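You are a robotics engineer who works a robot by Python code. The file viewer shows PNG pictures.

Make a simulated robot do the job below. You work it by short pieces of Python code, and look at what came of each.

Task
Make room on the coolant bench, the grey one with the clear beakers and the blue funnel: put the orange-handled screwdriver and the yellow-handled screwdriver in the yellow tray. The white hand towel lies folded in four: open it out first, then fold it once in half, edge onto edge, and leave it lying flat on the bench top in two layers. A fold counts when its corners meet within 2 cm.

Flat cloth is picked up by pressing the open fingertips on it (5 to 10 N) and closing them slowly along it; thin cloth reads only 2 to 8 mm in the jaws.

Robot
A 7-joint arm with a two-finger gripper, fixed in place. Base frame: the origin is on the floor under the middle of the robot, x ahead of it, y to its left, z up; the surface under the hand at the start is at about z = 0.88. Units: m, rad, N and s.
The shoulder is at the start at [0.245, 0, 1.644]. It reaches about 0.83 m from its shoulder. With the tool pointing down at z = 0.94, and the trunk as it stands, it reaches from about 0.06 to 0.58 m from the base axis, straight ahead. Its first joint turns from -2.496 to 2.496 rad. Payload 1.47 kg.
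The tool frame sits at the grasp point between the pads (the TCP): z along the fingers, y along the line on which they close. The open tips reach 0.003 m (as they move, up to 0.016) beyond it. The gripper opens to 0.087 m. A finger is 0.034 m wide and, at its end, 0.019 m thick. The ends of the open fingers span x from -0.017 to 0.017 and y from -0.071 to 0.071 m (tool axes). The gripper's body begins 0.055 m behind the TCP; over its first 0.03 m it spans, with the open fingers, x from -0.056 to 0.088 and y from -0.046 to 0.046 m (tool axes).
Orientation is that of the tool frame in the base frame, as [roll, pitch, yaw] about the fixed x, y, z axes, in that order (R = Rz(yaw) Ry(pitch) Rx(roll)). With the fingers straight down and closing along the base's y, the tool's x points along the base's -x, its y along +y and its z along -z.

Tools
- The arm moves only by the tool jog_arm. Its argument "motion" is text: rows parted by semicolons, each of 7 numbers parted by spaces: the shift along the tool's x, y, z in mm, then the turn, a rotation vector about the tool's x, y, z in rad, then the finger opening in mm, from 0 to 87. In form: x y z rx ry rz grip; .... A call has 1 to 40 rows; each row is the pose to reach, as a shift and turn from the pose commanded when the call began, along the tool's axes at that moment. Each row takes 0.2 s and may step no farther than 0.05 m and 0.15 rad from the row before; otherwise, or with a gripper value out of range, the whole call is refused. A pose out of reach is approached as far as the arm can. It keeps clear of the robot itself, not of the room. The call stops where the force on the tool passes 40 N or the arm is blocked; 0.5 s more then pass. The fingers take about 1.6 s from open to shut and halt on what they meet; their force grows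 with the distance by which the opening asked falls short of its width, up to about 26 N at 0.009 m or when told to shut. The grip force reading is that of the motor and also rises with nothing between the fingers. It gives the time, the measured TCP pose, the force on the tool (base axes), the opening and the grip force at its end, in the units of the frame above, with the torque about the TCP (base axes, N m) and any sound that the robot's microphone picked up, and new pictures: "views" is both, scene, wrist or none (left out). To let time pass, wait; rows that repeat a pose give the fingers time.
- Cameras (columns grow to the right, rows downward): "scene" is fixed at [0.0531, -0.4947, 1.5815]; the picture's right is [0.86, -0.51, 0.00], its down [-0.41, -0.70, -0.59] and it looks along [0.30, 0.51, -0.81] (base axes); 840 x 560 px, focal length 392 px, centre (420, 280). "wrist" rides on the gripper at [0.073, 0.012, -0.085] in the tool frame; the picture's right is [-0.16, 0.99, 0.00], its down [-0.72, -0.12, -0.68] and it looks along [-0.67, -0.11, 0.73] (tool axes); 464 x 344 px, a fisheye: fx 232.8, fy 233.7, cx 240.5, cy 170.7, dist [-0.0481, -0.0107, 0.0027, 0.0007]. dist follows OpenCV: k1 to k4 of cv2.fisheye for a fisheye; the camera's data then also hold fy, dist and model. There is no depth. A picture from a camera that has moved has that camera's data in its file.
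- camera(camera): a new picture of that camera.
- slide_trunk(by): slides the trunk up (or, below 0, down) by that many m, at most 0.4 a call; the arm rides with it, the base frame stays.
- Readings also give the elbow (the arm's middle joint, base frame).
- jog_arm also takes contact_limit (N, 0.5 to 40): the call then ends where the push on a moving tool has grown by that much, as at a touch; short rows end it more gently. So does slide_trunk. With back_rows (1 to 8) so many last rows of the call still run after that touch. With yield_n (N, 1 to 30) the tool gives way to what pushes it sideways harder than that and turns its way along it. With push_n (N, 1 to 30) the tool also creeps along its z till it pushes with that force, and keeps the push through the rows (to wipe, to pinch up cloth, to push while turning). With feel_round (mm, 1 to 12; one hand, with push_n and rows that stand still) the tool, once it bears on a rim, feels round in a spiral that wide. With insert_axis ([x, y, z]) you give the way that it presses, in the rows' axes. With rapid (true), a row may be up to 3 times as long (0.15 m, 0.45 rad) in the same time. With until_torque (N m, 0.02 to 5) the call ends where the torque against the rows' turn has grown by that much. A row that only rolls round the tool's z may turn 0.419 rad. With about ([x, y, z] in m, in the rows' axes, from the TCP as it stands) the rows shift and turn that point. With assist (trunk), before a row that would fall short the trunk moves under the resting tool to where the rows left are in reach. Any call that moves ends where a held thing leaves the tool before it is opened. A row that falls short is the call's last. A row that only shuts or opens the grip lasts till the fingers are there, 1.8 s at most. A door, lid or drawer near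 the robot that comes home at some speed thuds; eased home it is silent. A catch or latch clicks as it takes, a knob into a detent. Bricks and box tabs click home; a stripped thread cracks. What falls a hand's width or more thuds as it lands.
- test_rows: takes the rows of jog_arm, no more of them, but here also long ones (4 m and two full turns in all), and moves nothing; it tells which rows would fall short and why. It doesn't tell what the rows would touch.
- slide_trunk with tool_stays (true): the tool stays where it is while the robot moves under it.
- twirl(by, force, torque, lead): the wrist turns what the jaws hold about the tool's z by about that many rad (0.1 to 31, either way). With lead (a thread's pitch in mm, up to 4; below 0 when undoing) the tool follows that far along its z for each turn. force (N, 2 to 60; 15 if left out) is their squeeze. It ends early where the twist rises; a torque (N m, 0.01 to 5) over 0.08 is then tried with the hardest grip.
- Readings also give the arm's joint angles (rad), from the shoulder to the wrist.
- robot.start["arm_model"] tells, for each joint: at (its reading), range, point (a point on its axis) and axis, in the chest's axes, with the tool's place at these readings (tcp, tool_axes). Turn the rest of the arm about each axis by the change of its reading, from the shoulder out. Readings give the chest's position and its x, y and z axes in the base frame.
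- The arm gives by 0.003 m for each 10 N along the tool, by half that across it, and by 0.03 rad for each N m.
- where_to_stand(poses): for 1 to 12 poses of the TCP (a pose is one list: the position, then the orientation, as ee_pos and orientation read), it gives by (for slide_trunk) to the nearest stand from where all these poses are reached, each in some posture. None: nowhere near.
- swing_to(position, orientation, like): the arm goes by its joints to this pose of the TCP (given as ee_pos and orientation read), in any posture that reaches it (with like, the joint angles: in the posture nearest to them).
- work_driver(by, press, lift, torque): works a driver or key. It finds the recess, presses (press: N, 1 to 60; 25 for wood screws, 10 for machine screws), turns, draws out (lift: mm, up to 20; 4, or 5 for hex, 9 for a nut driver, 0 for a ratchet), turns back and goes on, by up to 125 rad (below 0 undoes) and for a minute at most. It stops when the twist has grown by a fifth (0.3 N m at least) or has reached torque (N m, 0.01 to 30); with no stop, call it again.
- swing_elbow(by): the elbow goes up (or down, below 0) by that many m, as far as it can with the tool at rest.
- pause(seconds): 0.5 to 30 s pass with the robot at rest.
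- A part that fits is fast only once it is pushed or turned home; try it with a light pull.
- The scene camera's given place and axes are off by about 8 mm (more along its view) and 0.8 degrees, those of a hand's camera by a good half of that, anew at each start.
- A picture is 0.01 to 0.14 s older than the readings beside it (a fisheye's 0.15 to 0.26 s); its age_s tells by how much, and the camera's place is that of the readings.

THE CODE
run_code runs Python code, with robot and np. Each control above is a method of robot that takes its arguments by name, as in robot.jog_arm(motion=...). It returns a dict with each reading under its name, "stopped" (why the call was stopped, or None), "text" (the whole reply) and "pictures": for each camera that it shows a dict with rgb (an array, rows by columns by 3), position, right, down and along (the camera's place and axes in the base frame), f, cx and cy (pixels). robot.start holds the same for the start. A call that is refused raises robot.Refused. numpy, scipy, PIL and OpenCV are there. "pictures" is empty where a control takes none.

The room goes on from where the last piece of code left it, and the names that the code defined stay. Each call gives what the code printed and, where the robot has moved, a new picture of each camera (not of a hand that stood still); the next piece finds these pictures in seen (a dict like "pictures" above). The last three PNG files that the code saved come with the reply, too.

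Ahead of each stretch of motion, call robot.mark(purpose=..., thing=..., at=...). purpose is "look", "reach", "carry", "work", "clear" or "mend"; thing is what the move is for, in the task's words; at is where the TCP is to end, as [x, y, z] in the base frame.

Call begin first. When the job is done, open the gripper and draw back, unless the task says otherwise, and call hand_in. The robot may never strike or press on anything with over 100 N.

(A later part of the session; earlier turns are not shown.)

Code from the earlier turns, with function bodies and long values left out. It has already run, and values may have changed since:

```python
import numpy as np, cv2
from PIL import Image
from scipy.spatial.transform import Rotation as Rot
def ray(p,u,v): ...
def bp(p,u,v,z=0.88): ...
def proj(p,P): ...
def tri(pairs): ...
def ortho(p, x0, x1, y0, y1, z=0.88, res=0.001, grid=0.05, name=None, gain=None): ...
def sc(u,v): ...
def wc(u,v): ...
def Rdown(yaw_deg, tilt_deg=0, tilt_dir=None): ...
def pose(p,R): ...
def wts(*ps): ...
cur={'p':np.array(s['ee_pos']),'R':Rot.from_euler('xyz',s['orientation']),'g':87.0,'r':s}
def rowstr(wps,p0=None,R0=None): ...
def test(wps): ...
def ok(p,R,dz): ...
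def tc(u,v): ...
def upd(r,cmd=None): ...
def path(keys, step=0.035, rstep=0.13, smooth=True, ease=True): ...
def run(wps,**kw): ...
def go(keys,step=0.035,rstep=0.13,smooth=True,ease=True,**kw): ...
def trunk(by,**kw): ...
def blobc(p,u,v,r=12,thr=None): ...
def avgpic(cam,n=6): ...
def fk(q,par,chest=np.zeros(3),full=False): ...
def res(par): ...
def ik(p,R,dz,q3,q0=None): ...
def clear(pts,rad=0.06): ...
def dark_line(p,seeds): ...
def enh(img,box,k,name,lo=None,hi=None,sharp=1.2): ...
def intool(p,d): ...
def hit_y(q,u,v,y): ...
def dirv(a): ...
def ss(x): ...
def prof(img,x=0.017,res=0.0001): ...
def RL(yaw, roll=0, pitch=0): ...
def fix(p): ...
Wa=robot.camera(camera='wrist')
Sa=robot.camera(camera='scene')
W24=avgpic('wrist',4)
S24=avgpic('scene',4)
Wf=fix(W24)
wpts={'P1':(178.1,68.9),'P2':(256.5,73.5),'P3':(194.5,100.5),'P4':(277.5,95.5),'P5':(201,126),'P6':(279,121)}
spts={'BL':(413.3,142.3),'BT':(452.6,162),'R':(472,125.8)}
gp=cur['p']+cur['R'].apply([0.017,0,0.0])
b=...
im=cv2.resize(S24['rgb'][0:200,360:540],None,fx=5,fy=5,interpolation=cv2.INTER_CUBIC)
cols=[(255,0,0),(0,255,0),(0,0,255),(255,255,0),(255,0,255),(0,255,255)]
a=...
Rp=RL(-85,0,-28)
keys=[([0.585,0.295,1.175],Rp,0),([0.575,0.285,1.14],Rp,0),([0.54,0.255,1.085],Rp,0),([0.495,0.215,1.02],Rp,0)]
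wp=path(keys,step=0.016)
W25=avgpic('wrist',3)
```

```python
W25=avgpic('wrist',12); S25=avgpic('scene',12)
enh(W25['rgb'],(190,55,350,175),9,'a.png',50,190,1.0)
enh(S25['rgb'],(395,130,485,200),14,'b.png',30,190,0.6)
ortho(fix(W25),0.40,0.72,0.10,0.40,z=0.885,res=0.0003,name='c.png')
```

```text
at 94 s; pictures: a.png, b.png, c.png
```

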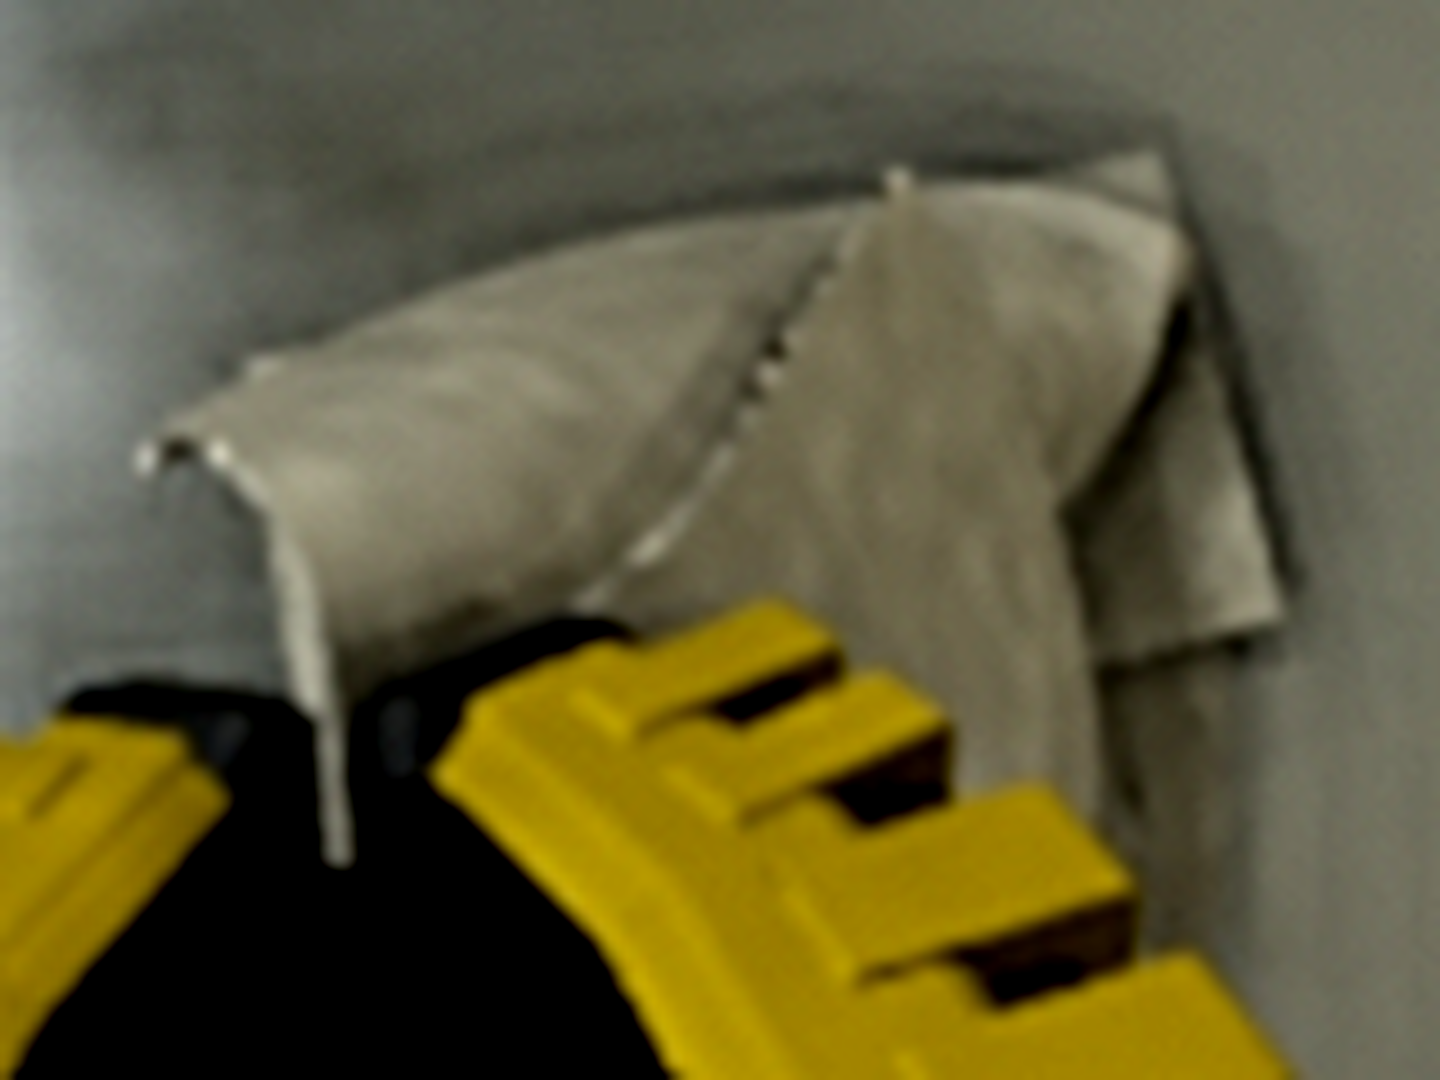

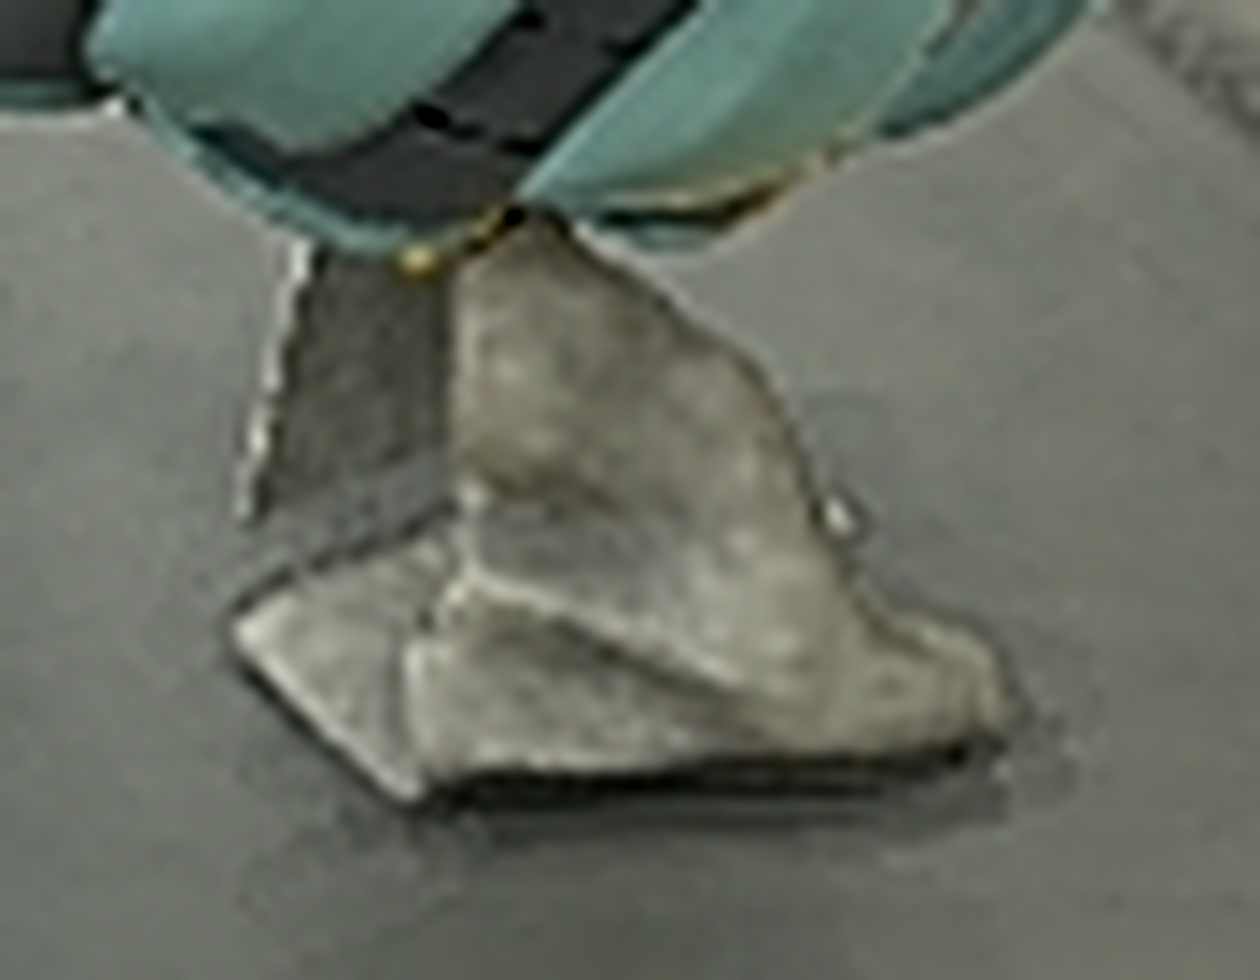

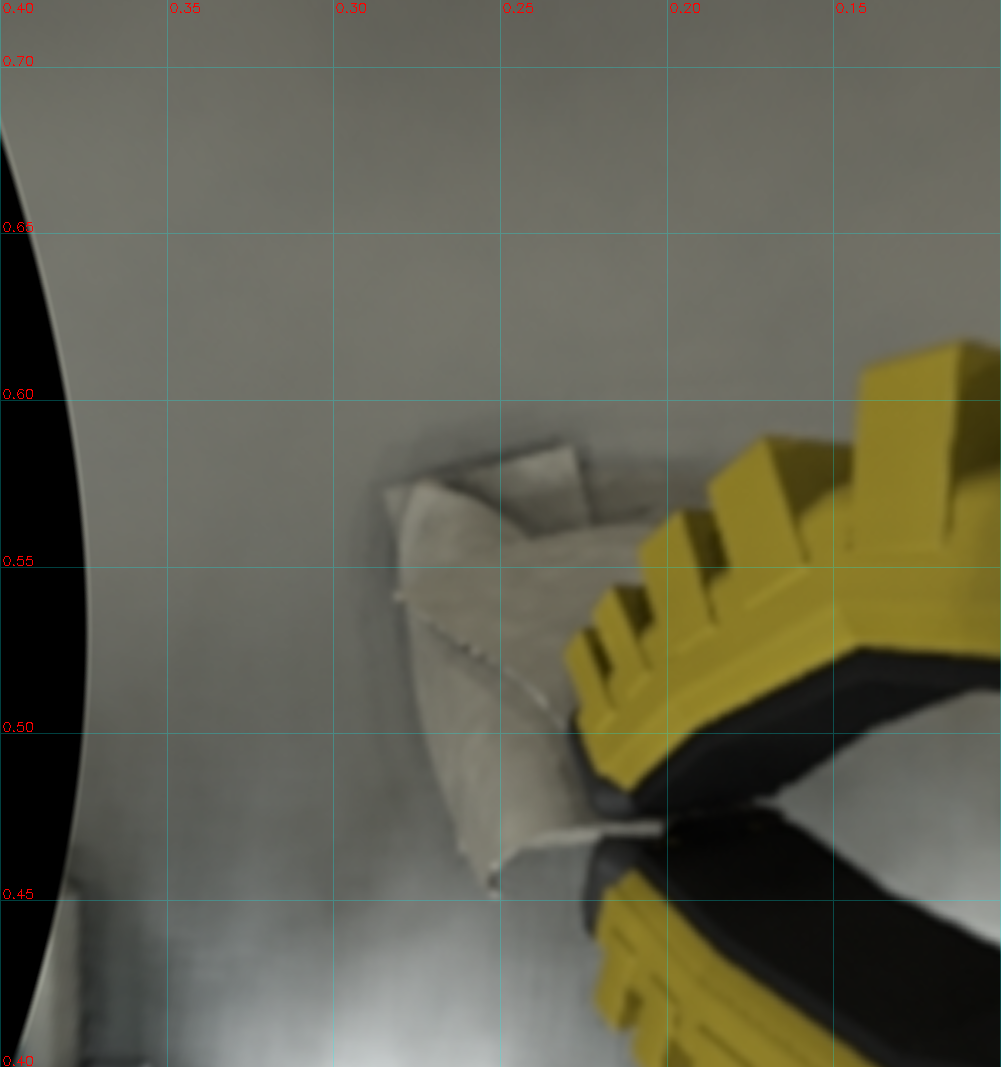

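```python
keys=[([0.44,0.18,1.0],Rp,0),([0.385,0.15,0.965],Rp,0)]
wp=path(keys,step=0.018); print(len(wp),test(wp))
for p_,R_,_ in wp[-1:]:
    for q3 in (0.2,0.45):
        q_,e,pts=ik(p_,R_,-0.052,q3,cur['r']['joint angles']); print(p_.round(3),q_.round(2),round(e,4),clear(pts))
r=run(wp,views='both')
W26=avgpic('wrist',8); S26=avgpic('scene',8)
enh(W26['rgb'],(150,0,430,200),5,'a.png',30,190,0.8)
enh(S26['rgb'],(370,130,490,220),10,'b.png',30,190,0.6)
```

```text
9 every row is in reach
[0.385 0.15  0.965] [-0.47 -0.14  0.2   0.49  0.8  -0.43  2.02] 0.0 [0.127 0.258 0.147]
[0.385 0.15  0.965] [-0.89 -0.16  0.45  0.46  1.15 -0.28  2.41] 0.0 [0.16  0.258 0.147]
{'stopped': None, 'time': 96.3, 'ee_pos': [0.3843, 0.1529, 0.9654], 'orientation': [-3.14, -0.491, 1.656], 'wrist_force': [0.5, 0.6, 0.0], 'opening': 0.0032, 'gripper_force': 5.6, 'elbow': [0.3309, -0.0826, 1.2165], 'joint angles': [-0.902, -0.162, 0.44, 0.454, 1.14, -0.284, 2.412], 'chest position': [0.0008, 0.0008, 1.5072]}
['ft_torque: [-0.02, 0.02, 0.03]', "joints allow a turn about the tool's z of: [2.094, -5.934]"]
at 96 s; pictures: scene, wrist, a.png, b.png
```

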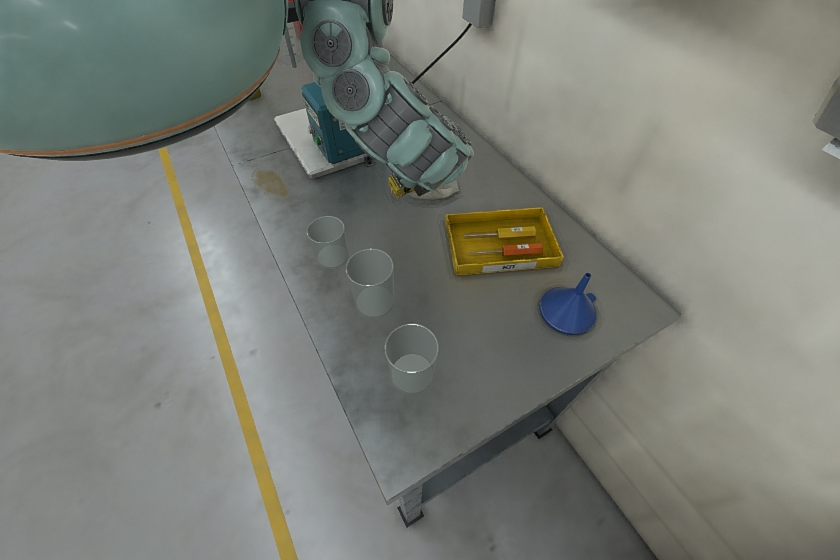

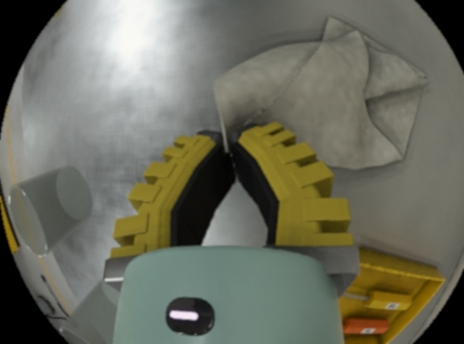

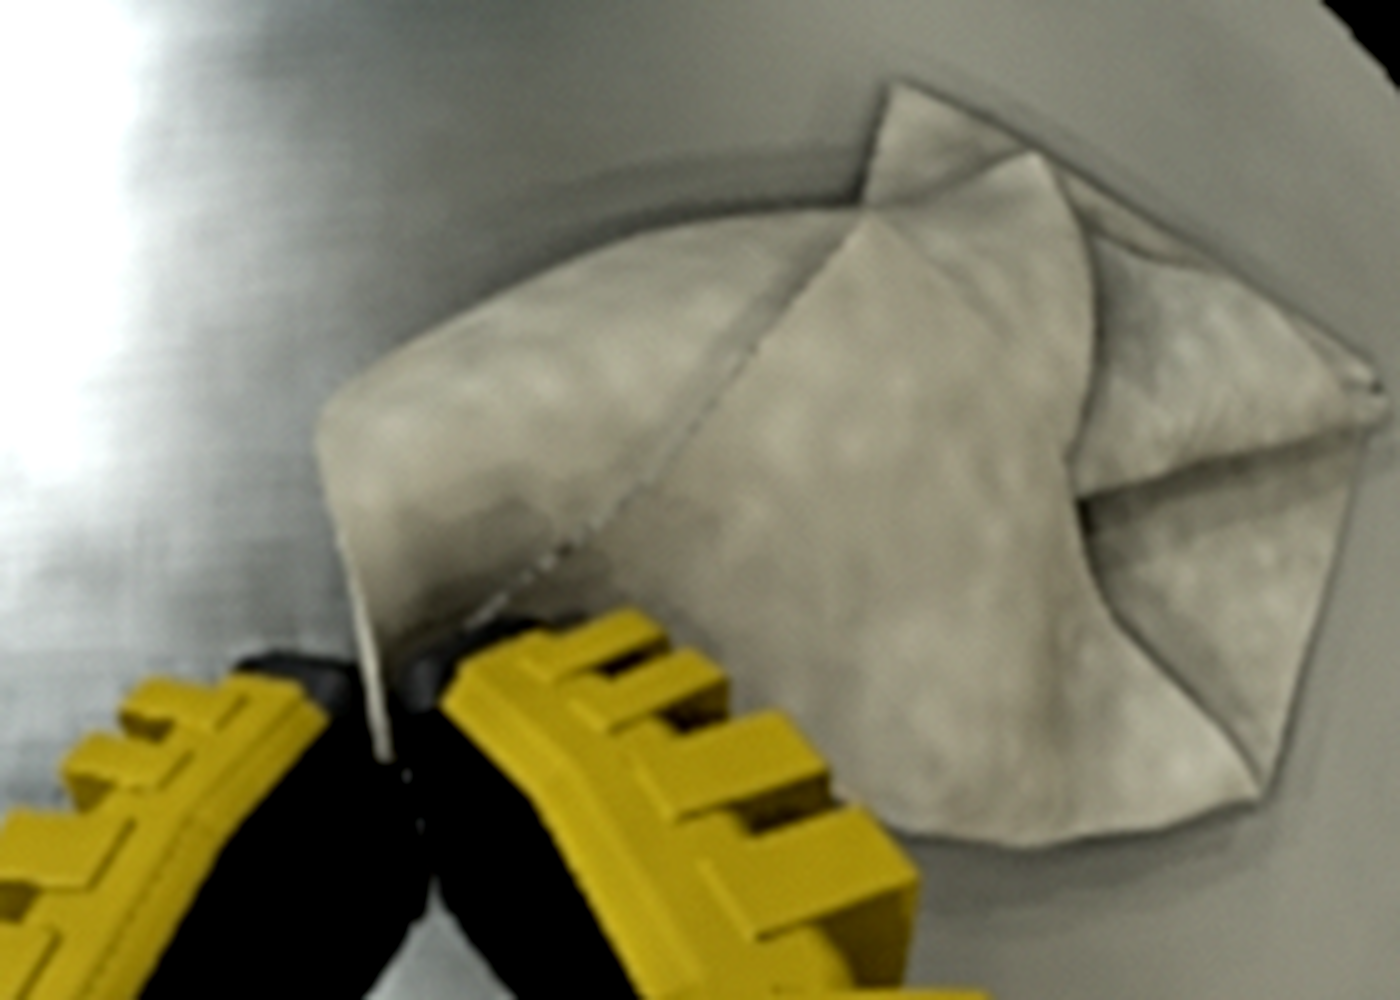

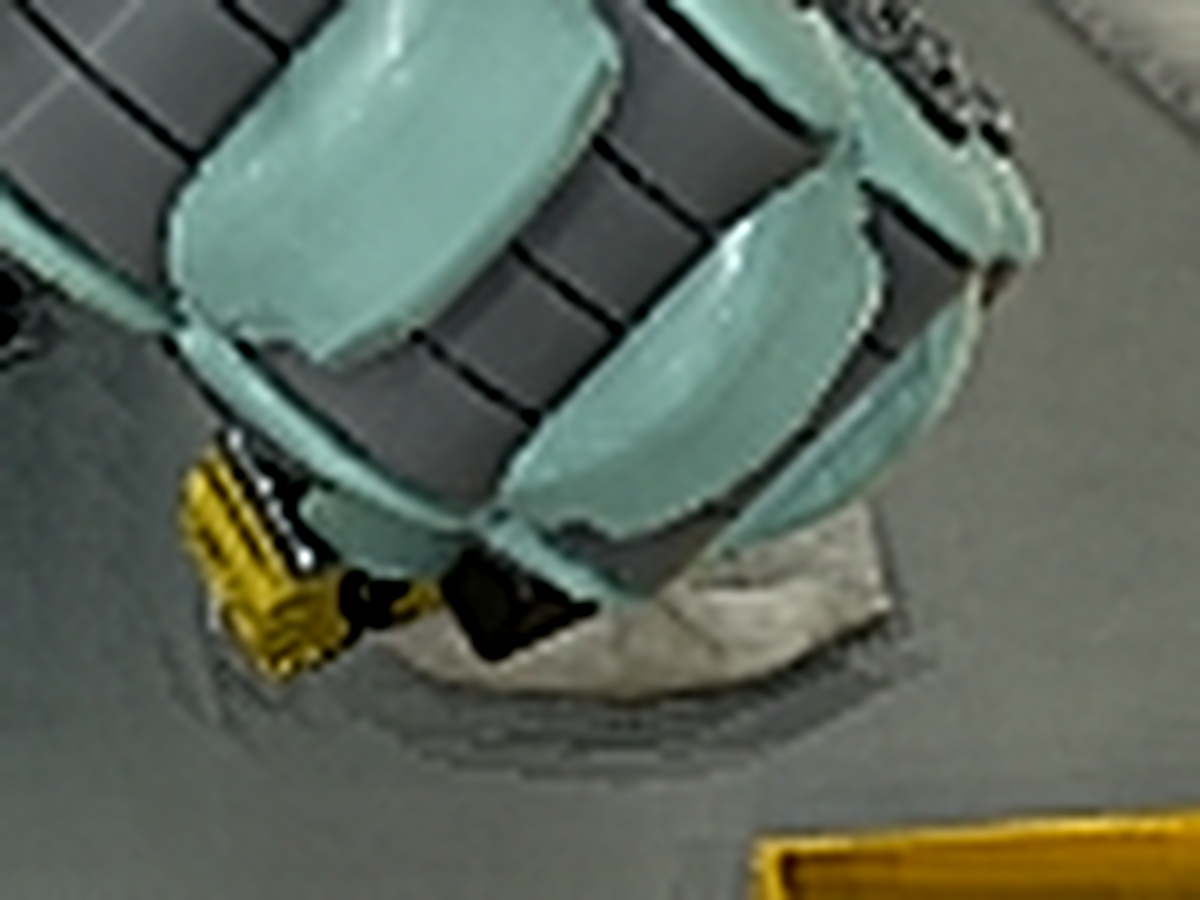

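```python
W26=avgpic('wrist',24)
ortho(fix(W26),0.33,0.65,0.08,0.38,z=0.886,res=0.00028,name='c.png',gain=(40,190))
enh(W26['rgb'],(300,5,440,115),11,'a.png',60,170,1.2)
for n,a in dict(K1=(895,80),K2=(1385,390),K3=(1260,800),K4=(1035,152),K5=(870,210),K6=(320,420)).items():
    print(n,[bp(fix(W26),150+a[0]/5-.4,a[1]/5-.4,z).round(3) for z in (0.884,0.90,0.92)])
```

```text
K1 [array([0.466, 0.264, 0.884]), array([0.46 , 0.257, 0.9  ]), array([0.453, 0.248, 0.92 ])]
K2 [array([0.577, 0.219, 0.884]), array([0.562, 0.216, 0.9  ]), array([0.543, 0.211, 0.92 ])]
K3 [array([0.538, 0.134, 0.884]), array([0.526, 0.138, 0.9  ]), array([0.511, 0.142, 0.92 ])]
K4 [array([0.492, 0.253, 0.884]), array([0.484, 0.247, 0.9  ]), array([0.474, 0.239, 0.92 ])]
K5 [array([0.457, 0.237, 0.884]), array([0.452, 0.232, 0.9  ]), array([0.446, 0.226, 0.92 ])]
K6 [array([0.363, 0.202, 0.884]), array([0.366, 0.2  , 0.9  ]), array([0.37 , 0.197, 0.92 ])]
at 96 s; pictures: c.png, a.png
```

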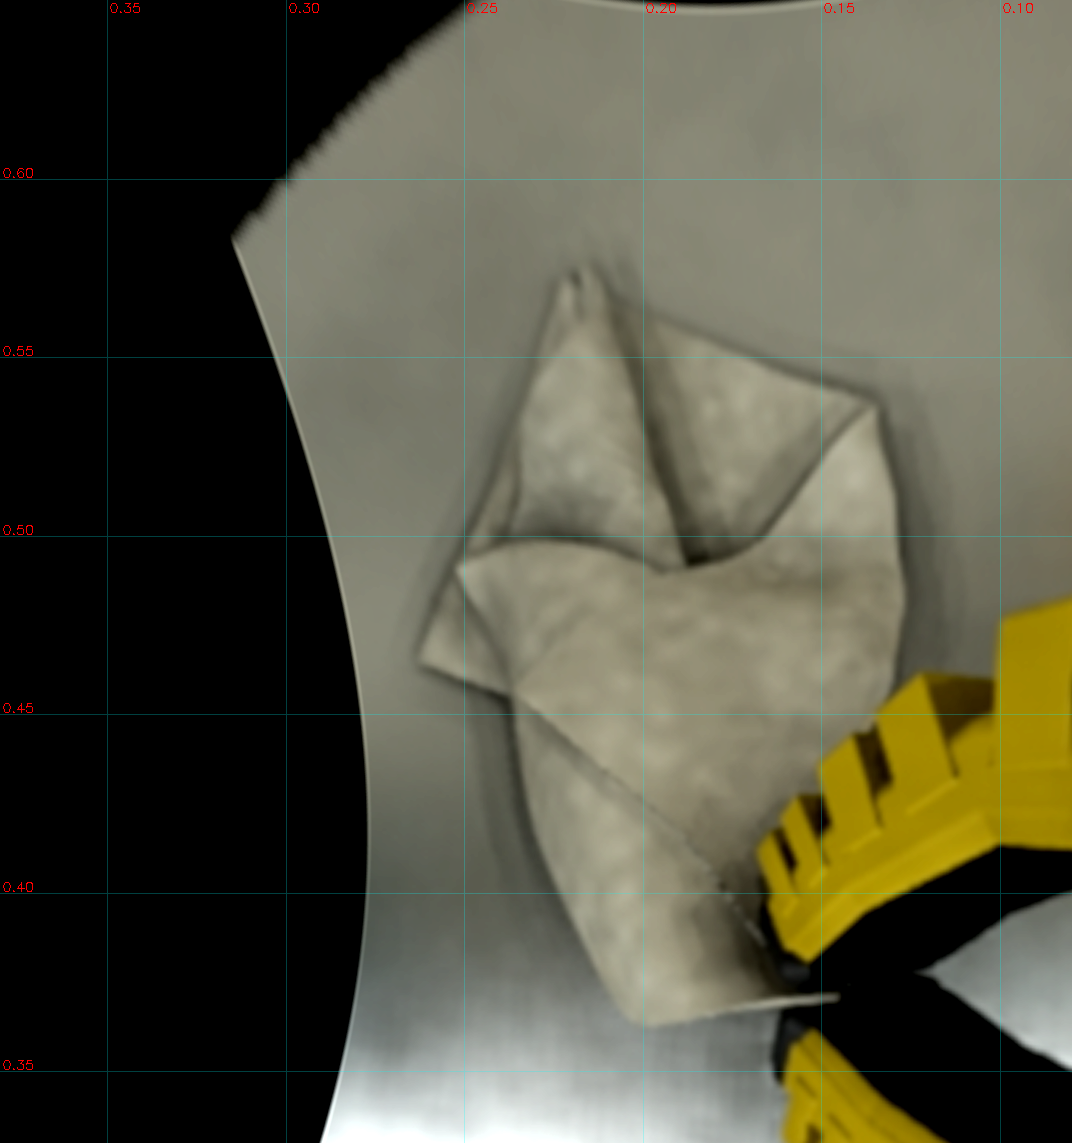

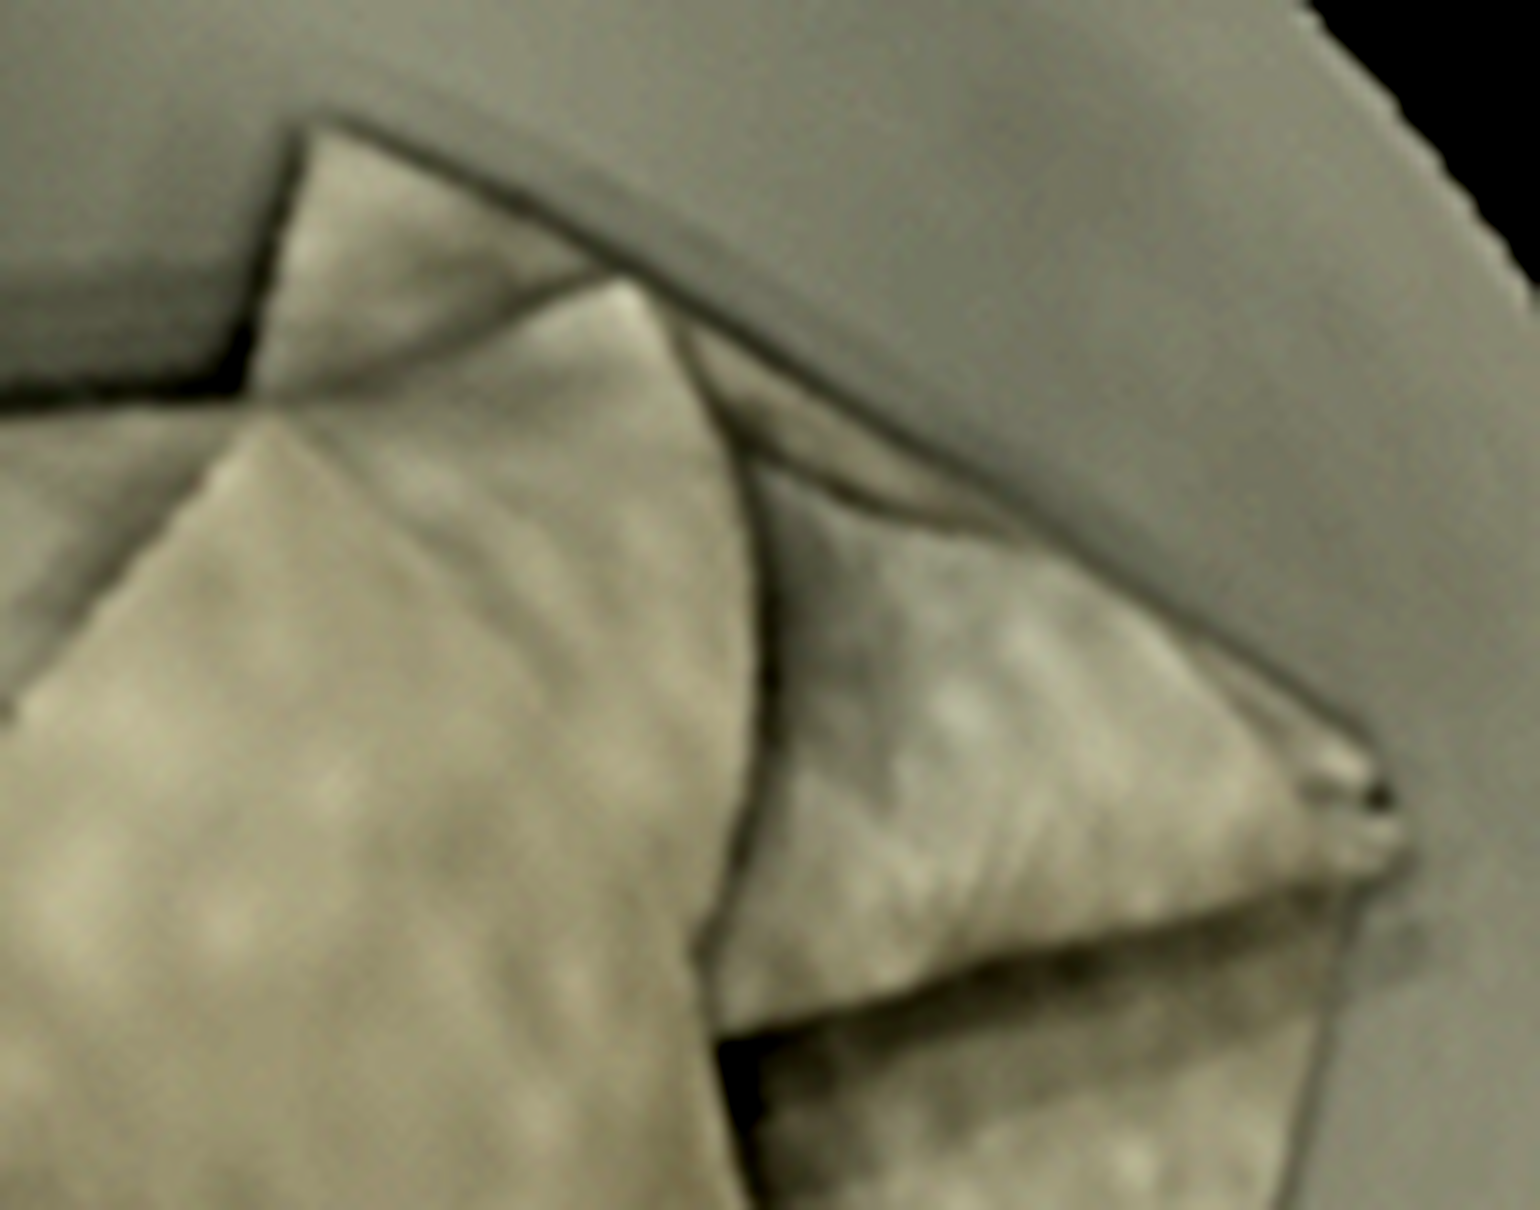

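```python
Rq=Rot.from_rotvec(dirv(-85)*np.radians(-15))*Rp
print(Rq.apply([0,0,1]))
keys=[([0.395,0.165,1.0],Rq,0)]
wp=path(keys,step=0.012,rstep=0.06); print(len(wp),test(wp+[([0.44,0.18,0.93],Rq,0)]))
r=run(wp,views='wrist')
W27=avgpic('wrist',6)
enh(W27['rgb'],(130,0,410,200),5,'a.png',30,190,0.8)
```

```text
[-0.26857119  0.44776793 -0.85286188]
6 every row is in reach
{'stopped': None, 'time': 98.0, 'ee_pos': [0.3946, 0.1687, 0.9992], 'orientation': [-2.847, -0.474, 1.515], 'wrist_force': [0.4, 0.2, -0.8], 'opening': 0.0032, 'gripper_force': 5.9, 'elbow': [0.3626, -0.0572, 1.2234], 'joint angles': [-0.77, -0.082, 0.459, 0.436, 1.431, -0.419, 2.337], 'chest position': [0.0008, 0.0008, 1.5068]}
['ft_torque: [0.01, -0.02, -0.03]', "joints allow a turn about the tool's z of: [0.698, -5.236]"]
at 98 s; pictures: scene, wrist, a.png
```

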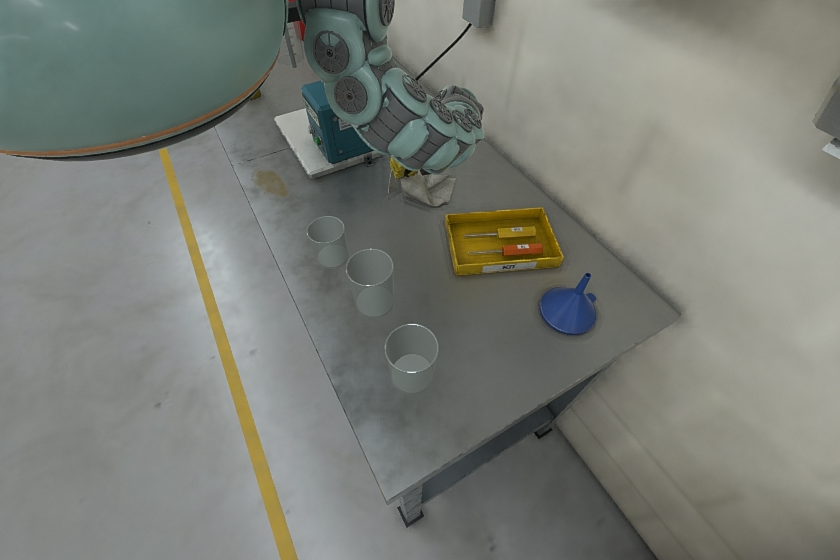

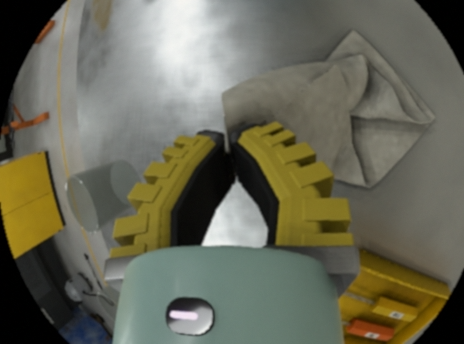

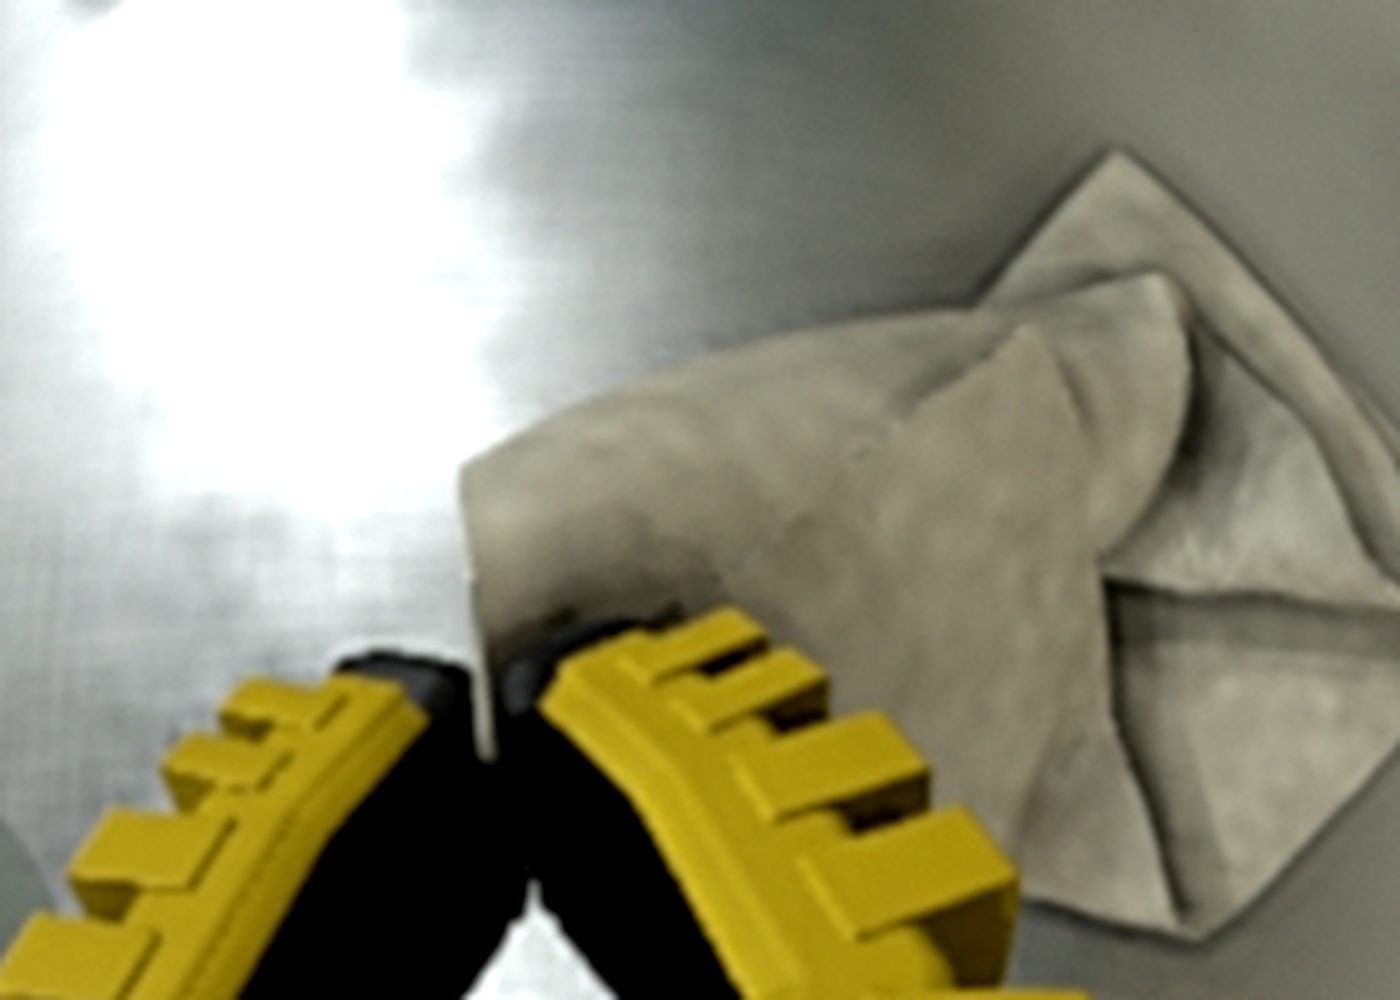

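```python
S27=avgpic('scene',12)
o=enh(S27['rgb'],(370,145,470,220),14,None,30,190,0.6)
for z in np.arange(0.88,1.0,0.02):
    P=bp(fix(W27),130+463/5-.4,470/5-.4,z); q=(proj(S27,P)-[370,145]+.5)*14
    cv2.circle(o,(int(q[0]),int(q[1])),4,(255,0,0),-1); cv2.putText(o,'%.2f'%z,(int(q[0])-50,int(q[1])),0,0.5,(255,0,0),1); print(P.round(3))
Image.fromarray(o).save('a.png')
```

```text
[0.339 0.211 0.88 ]
[0.348 0.21  0.9  ]
[0.357 0.208 0.92 ]
[0.366 0.207 0.94 ]
[0.374 0.206 0.96 ]
[0.383 0.205 0.98 ]
at 98 s; pictures: a.png
```

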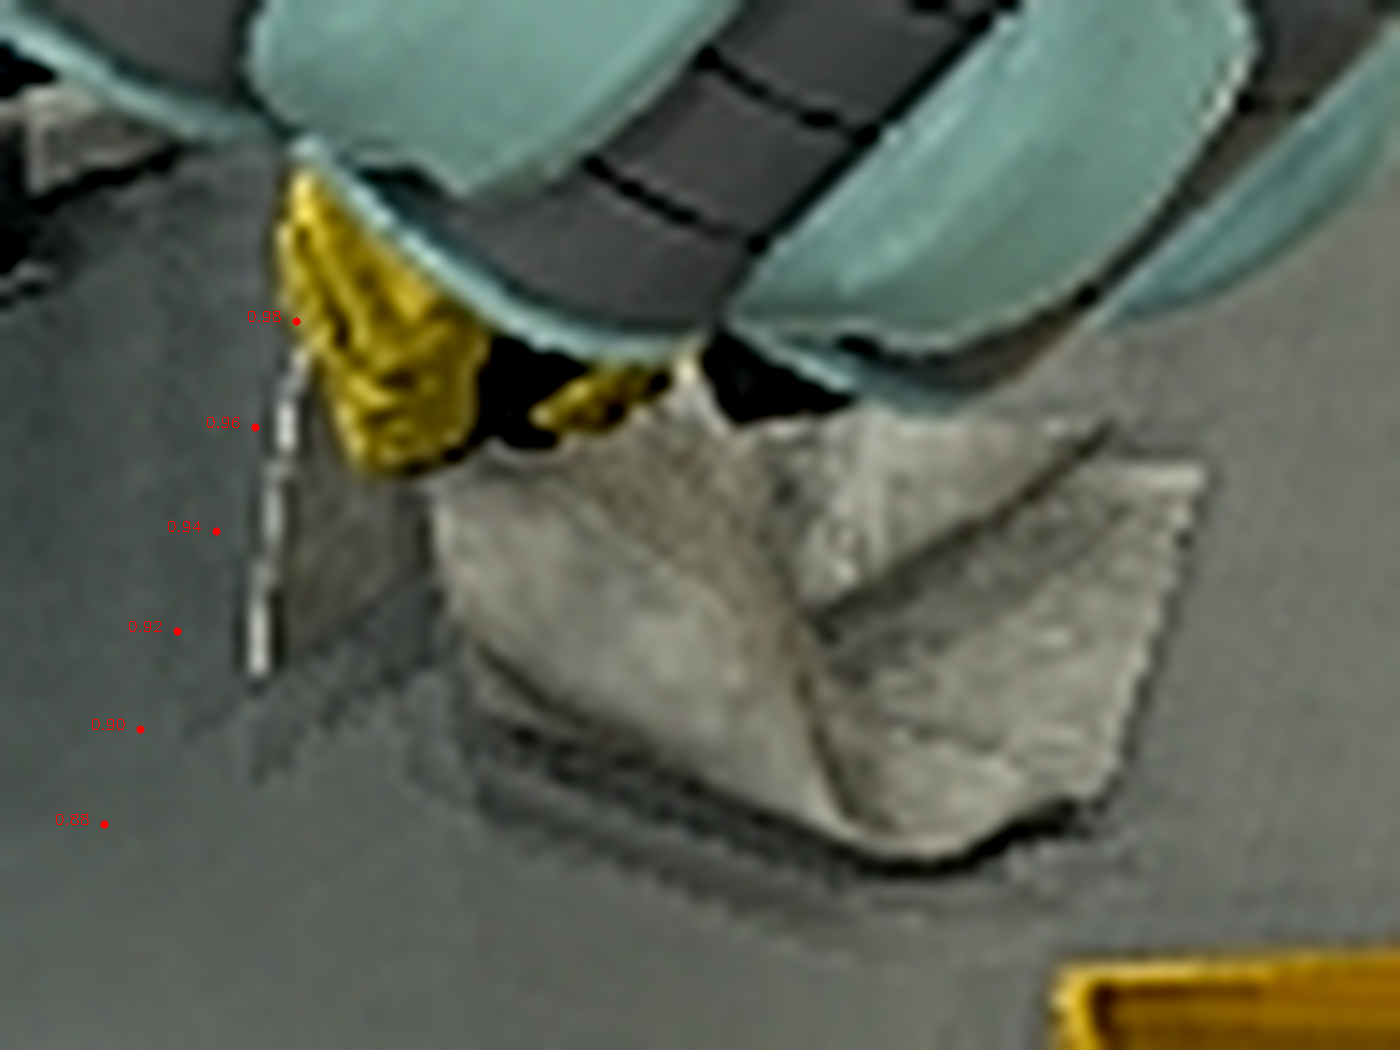

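```python
keys=[([0.397,0.163,0.978],Rq,0),([0.402,0.135,0.965],Rq,0),([0.407,0.118,0.938],Rq,0)]
wp=path(keys,step=0.011,rstep=0.06); print(len(wp),test(wp))
r=run(wp,views='wrist')
W28=avgpic('wrist',6)
enh(W28['rgb'],(130,0,450,220),4,'a.png',30,190,0.8)
ortho(fix(W28),0.30,0.62,0.06,0.36,z=0.886,res=0.0003,name='c.png',gain=(40,190))
```

```text
9 every row is in reach
{'stopped': None, 'time': 100.6, 'ee_pos': [0.405, 0.1206, 0.9367], 'orientation': [-2.847, -0.474, 1.515], 'wrist_force': [-0.4, 0.4, 0.7], 'opening': 0.0032, 'gripper_force': 5.9, 'elbow': [0.3539, -0.0651, 1.198], 'joint angles': [-0.808, -0.07, 0.382, 0.325, 1.424, -0.398, 1.927], 'chest position': [0.0008, 0.0008, 1.5068]}
['ft_torque: [0.02, 0.01, -0.02]', "joints allow a turn about the tool's z of: [1.047, -4.887]"]
at 101 s; pictures: scene, wrist, a.png, c.png
```

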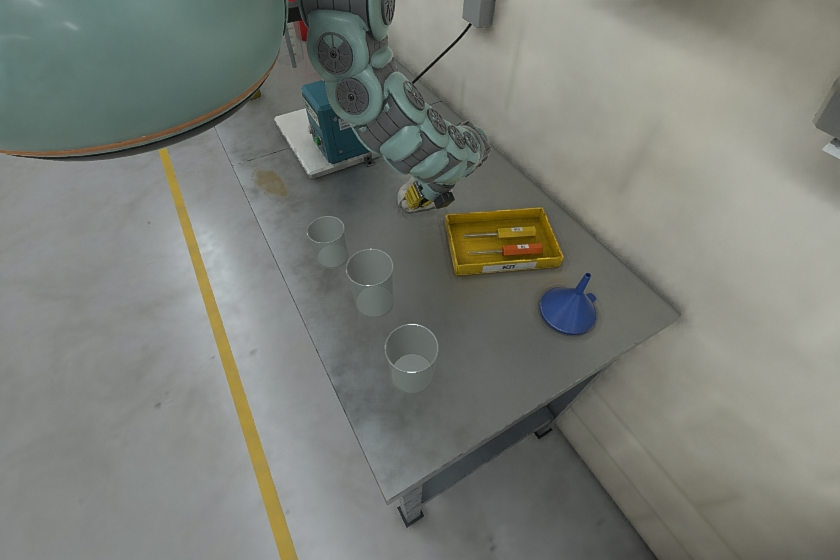

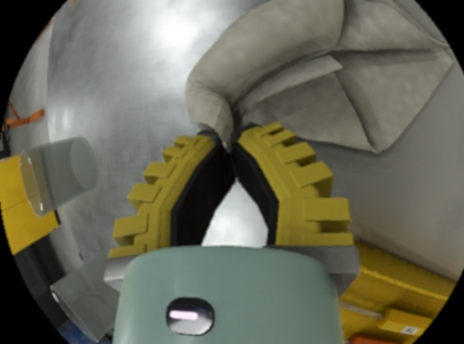

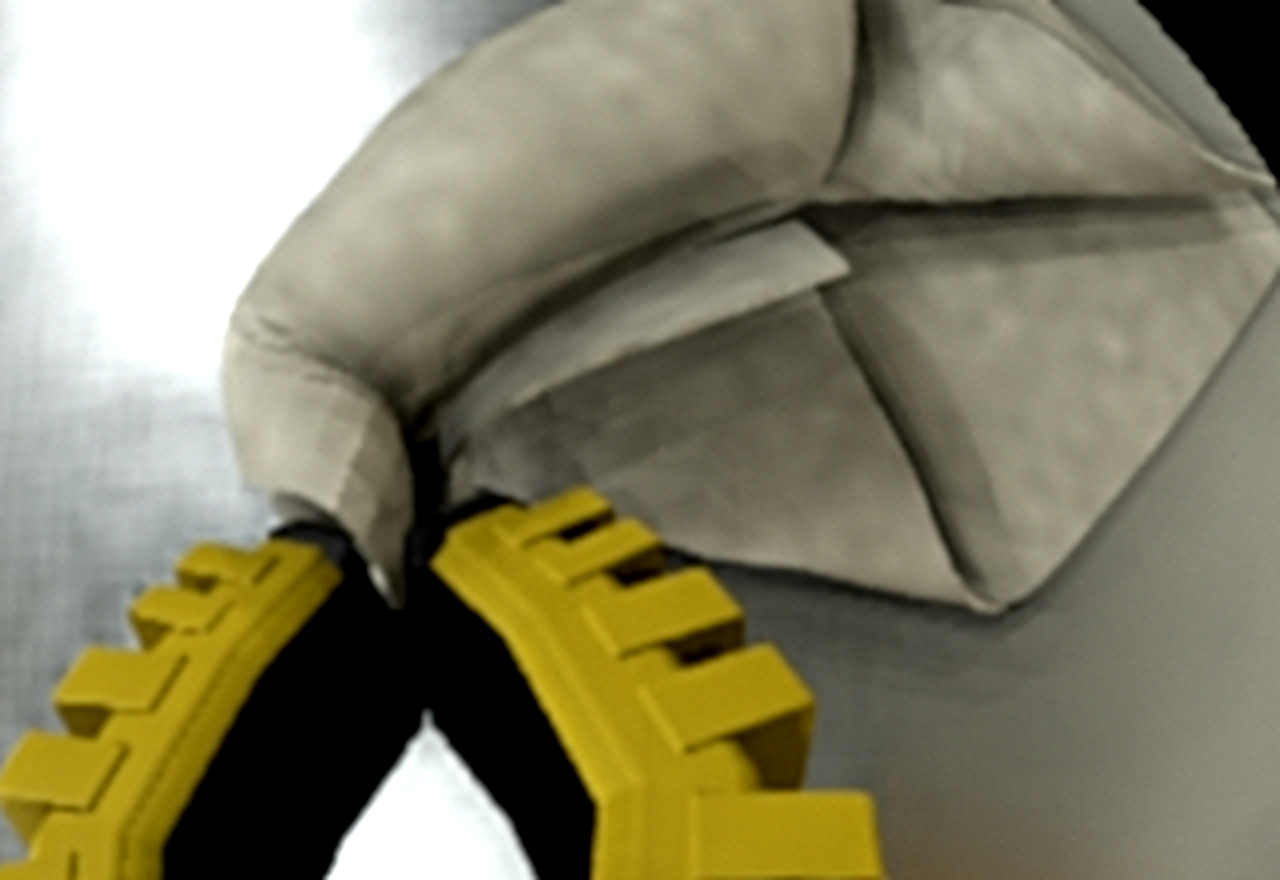

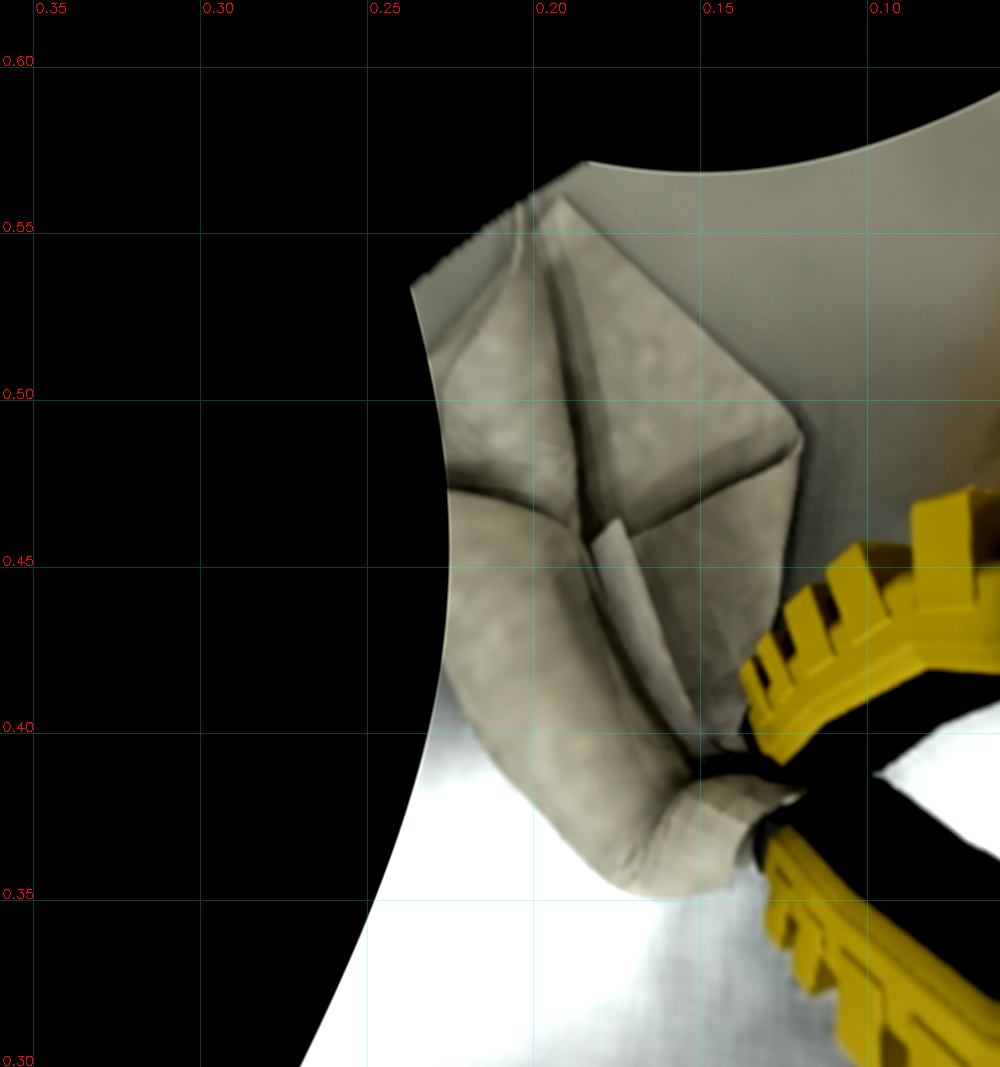

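```python
robot.mark(purpose='clear',thing='white hand towel',at=[0.41,0.11,0.98])
p=cur['p'].copy(); R=cur['R']; zb=R.apply([0,0,-1])
wp=[(p,R,24),(p+0.012*zb,R,26),(p+0.035*zb+[0,0,0.005],R,30)]
r=run(wp,views='wrist')
robot.mark(purpose='reach',thing='white hand towel',at=[0.50,0.19,0.99])
keys=[([0.44,0.14,0.995],RL(-50,0,-22),36),([0.49,0.185,0.995],RL(5,0,-20),40)]
wp=path(keys,rstep=0.14); print(test(wp))
r=run(wp,views='both')
W29=avgpic('wrist',12)
enh(W29['rgb'],(110,0,370,200),6,'a.png',30,190,0.8)
ortho(fix(W29),0.30,0.62,0.06,0.36,z=0.886,res=0.0003,name='c.png',gain=(40,190))
```

```text
{'stopped': None, 'time': 102.6, 'ee_pos': [0.414, 0.1021, 0.9719], 'orientation': [-2.846, -0.475, 1.518], 'wrist_force': [-0.1, -0.4, 0.1], 'opening': 0.0322, 'gripper_force': 4.2, 'elbow': [0.3577, -0.0875, 1.223], 'joint angles': [-0.709, -0.086, 0.475, 0.365, 1.56, -0.419, 1.977], 'chest position': [0.0008, 0.0008, 1.5072]}
['ft_torque: [0.05, 0.02, 0.02]', "joints allow a turn about the tool's z of: [1.047, -4.887]"]
every row is in reach
{'stopped': None, 'time': 105.7, 'ee_pos': [0.4901, 0.1869, 0.9937], 'orientation': [3.14, -0.352, -3.057], 'wrist_force': [-0.3, -0.3, 0.3], 'opening': 0.0412, 'gripper_force': 4.6, 'elbow': [0.4416, 0.1014, 1.2551], 'joint angles': [-1.255, 0.159, 0.436, 0.169, 0.937, -0.574, 0.522], 'chest position': [0.0008, 0.0008, 1.507]}
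['ft_torque: [0.02, 0.0, 0.02]', "joints allow a turn about the tool's z of: [2.793, -3.491]"]
at 106 s; pictures: scene, wrist, a.png, c.png
```

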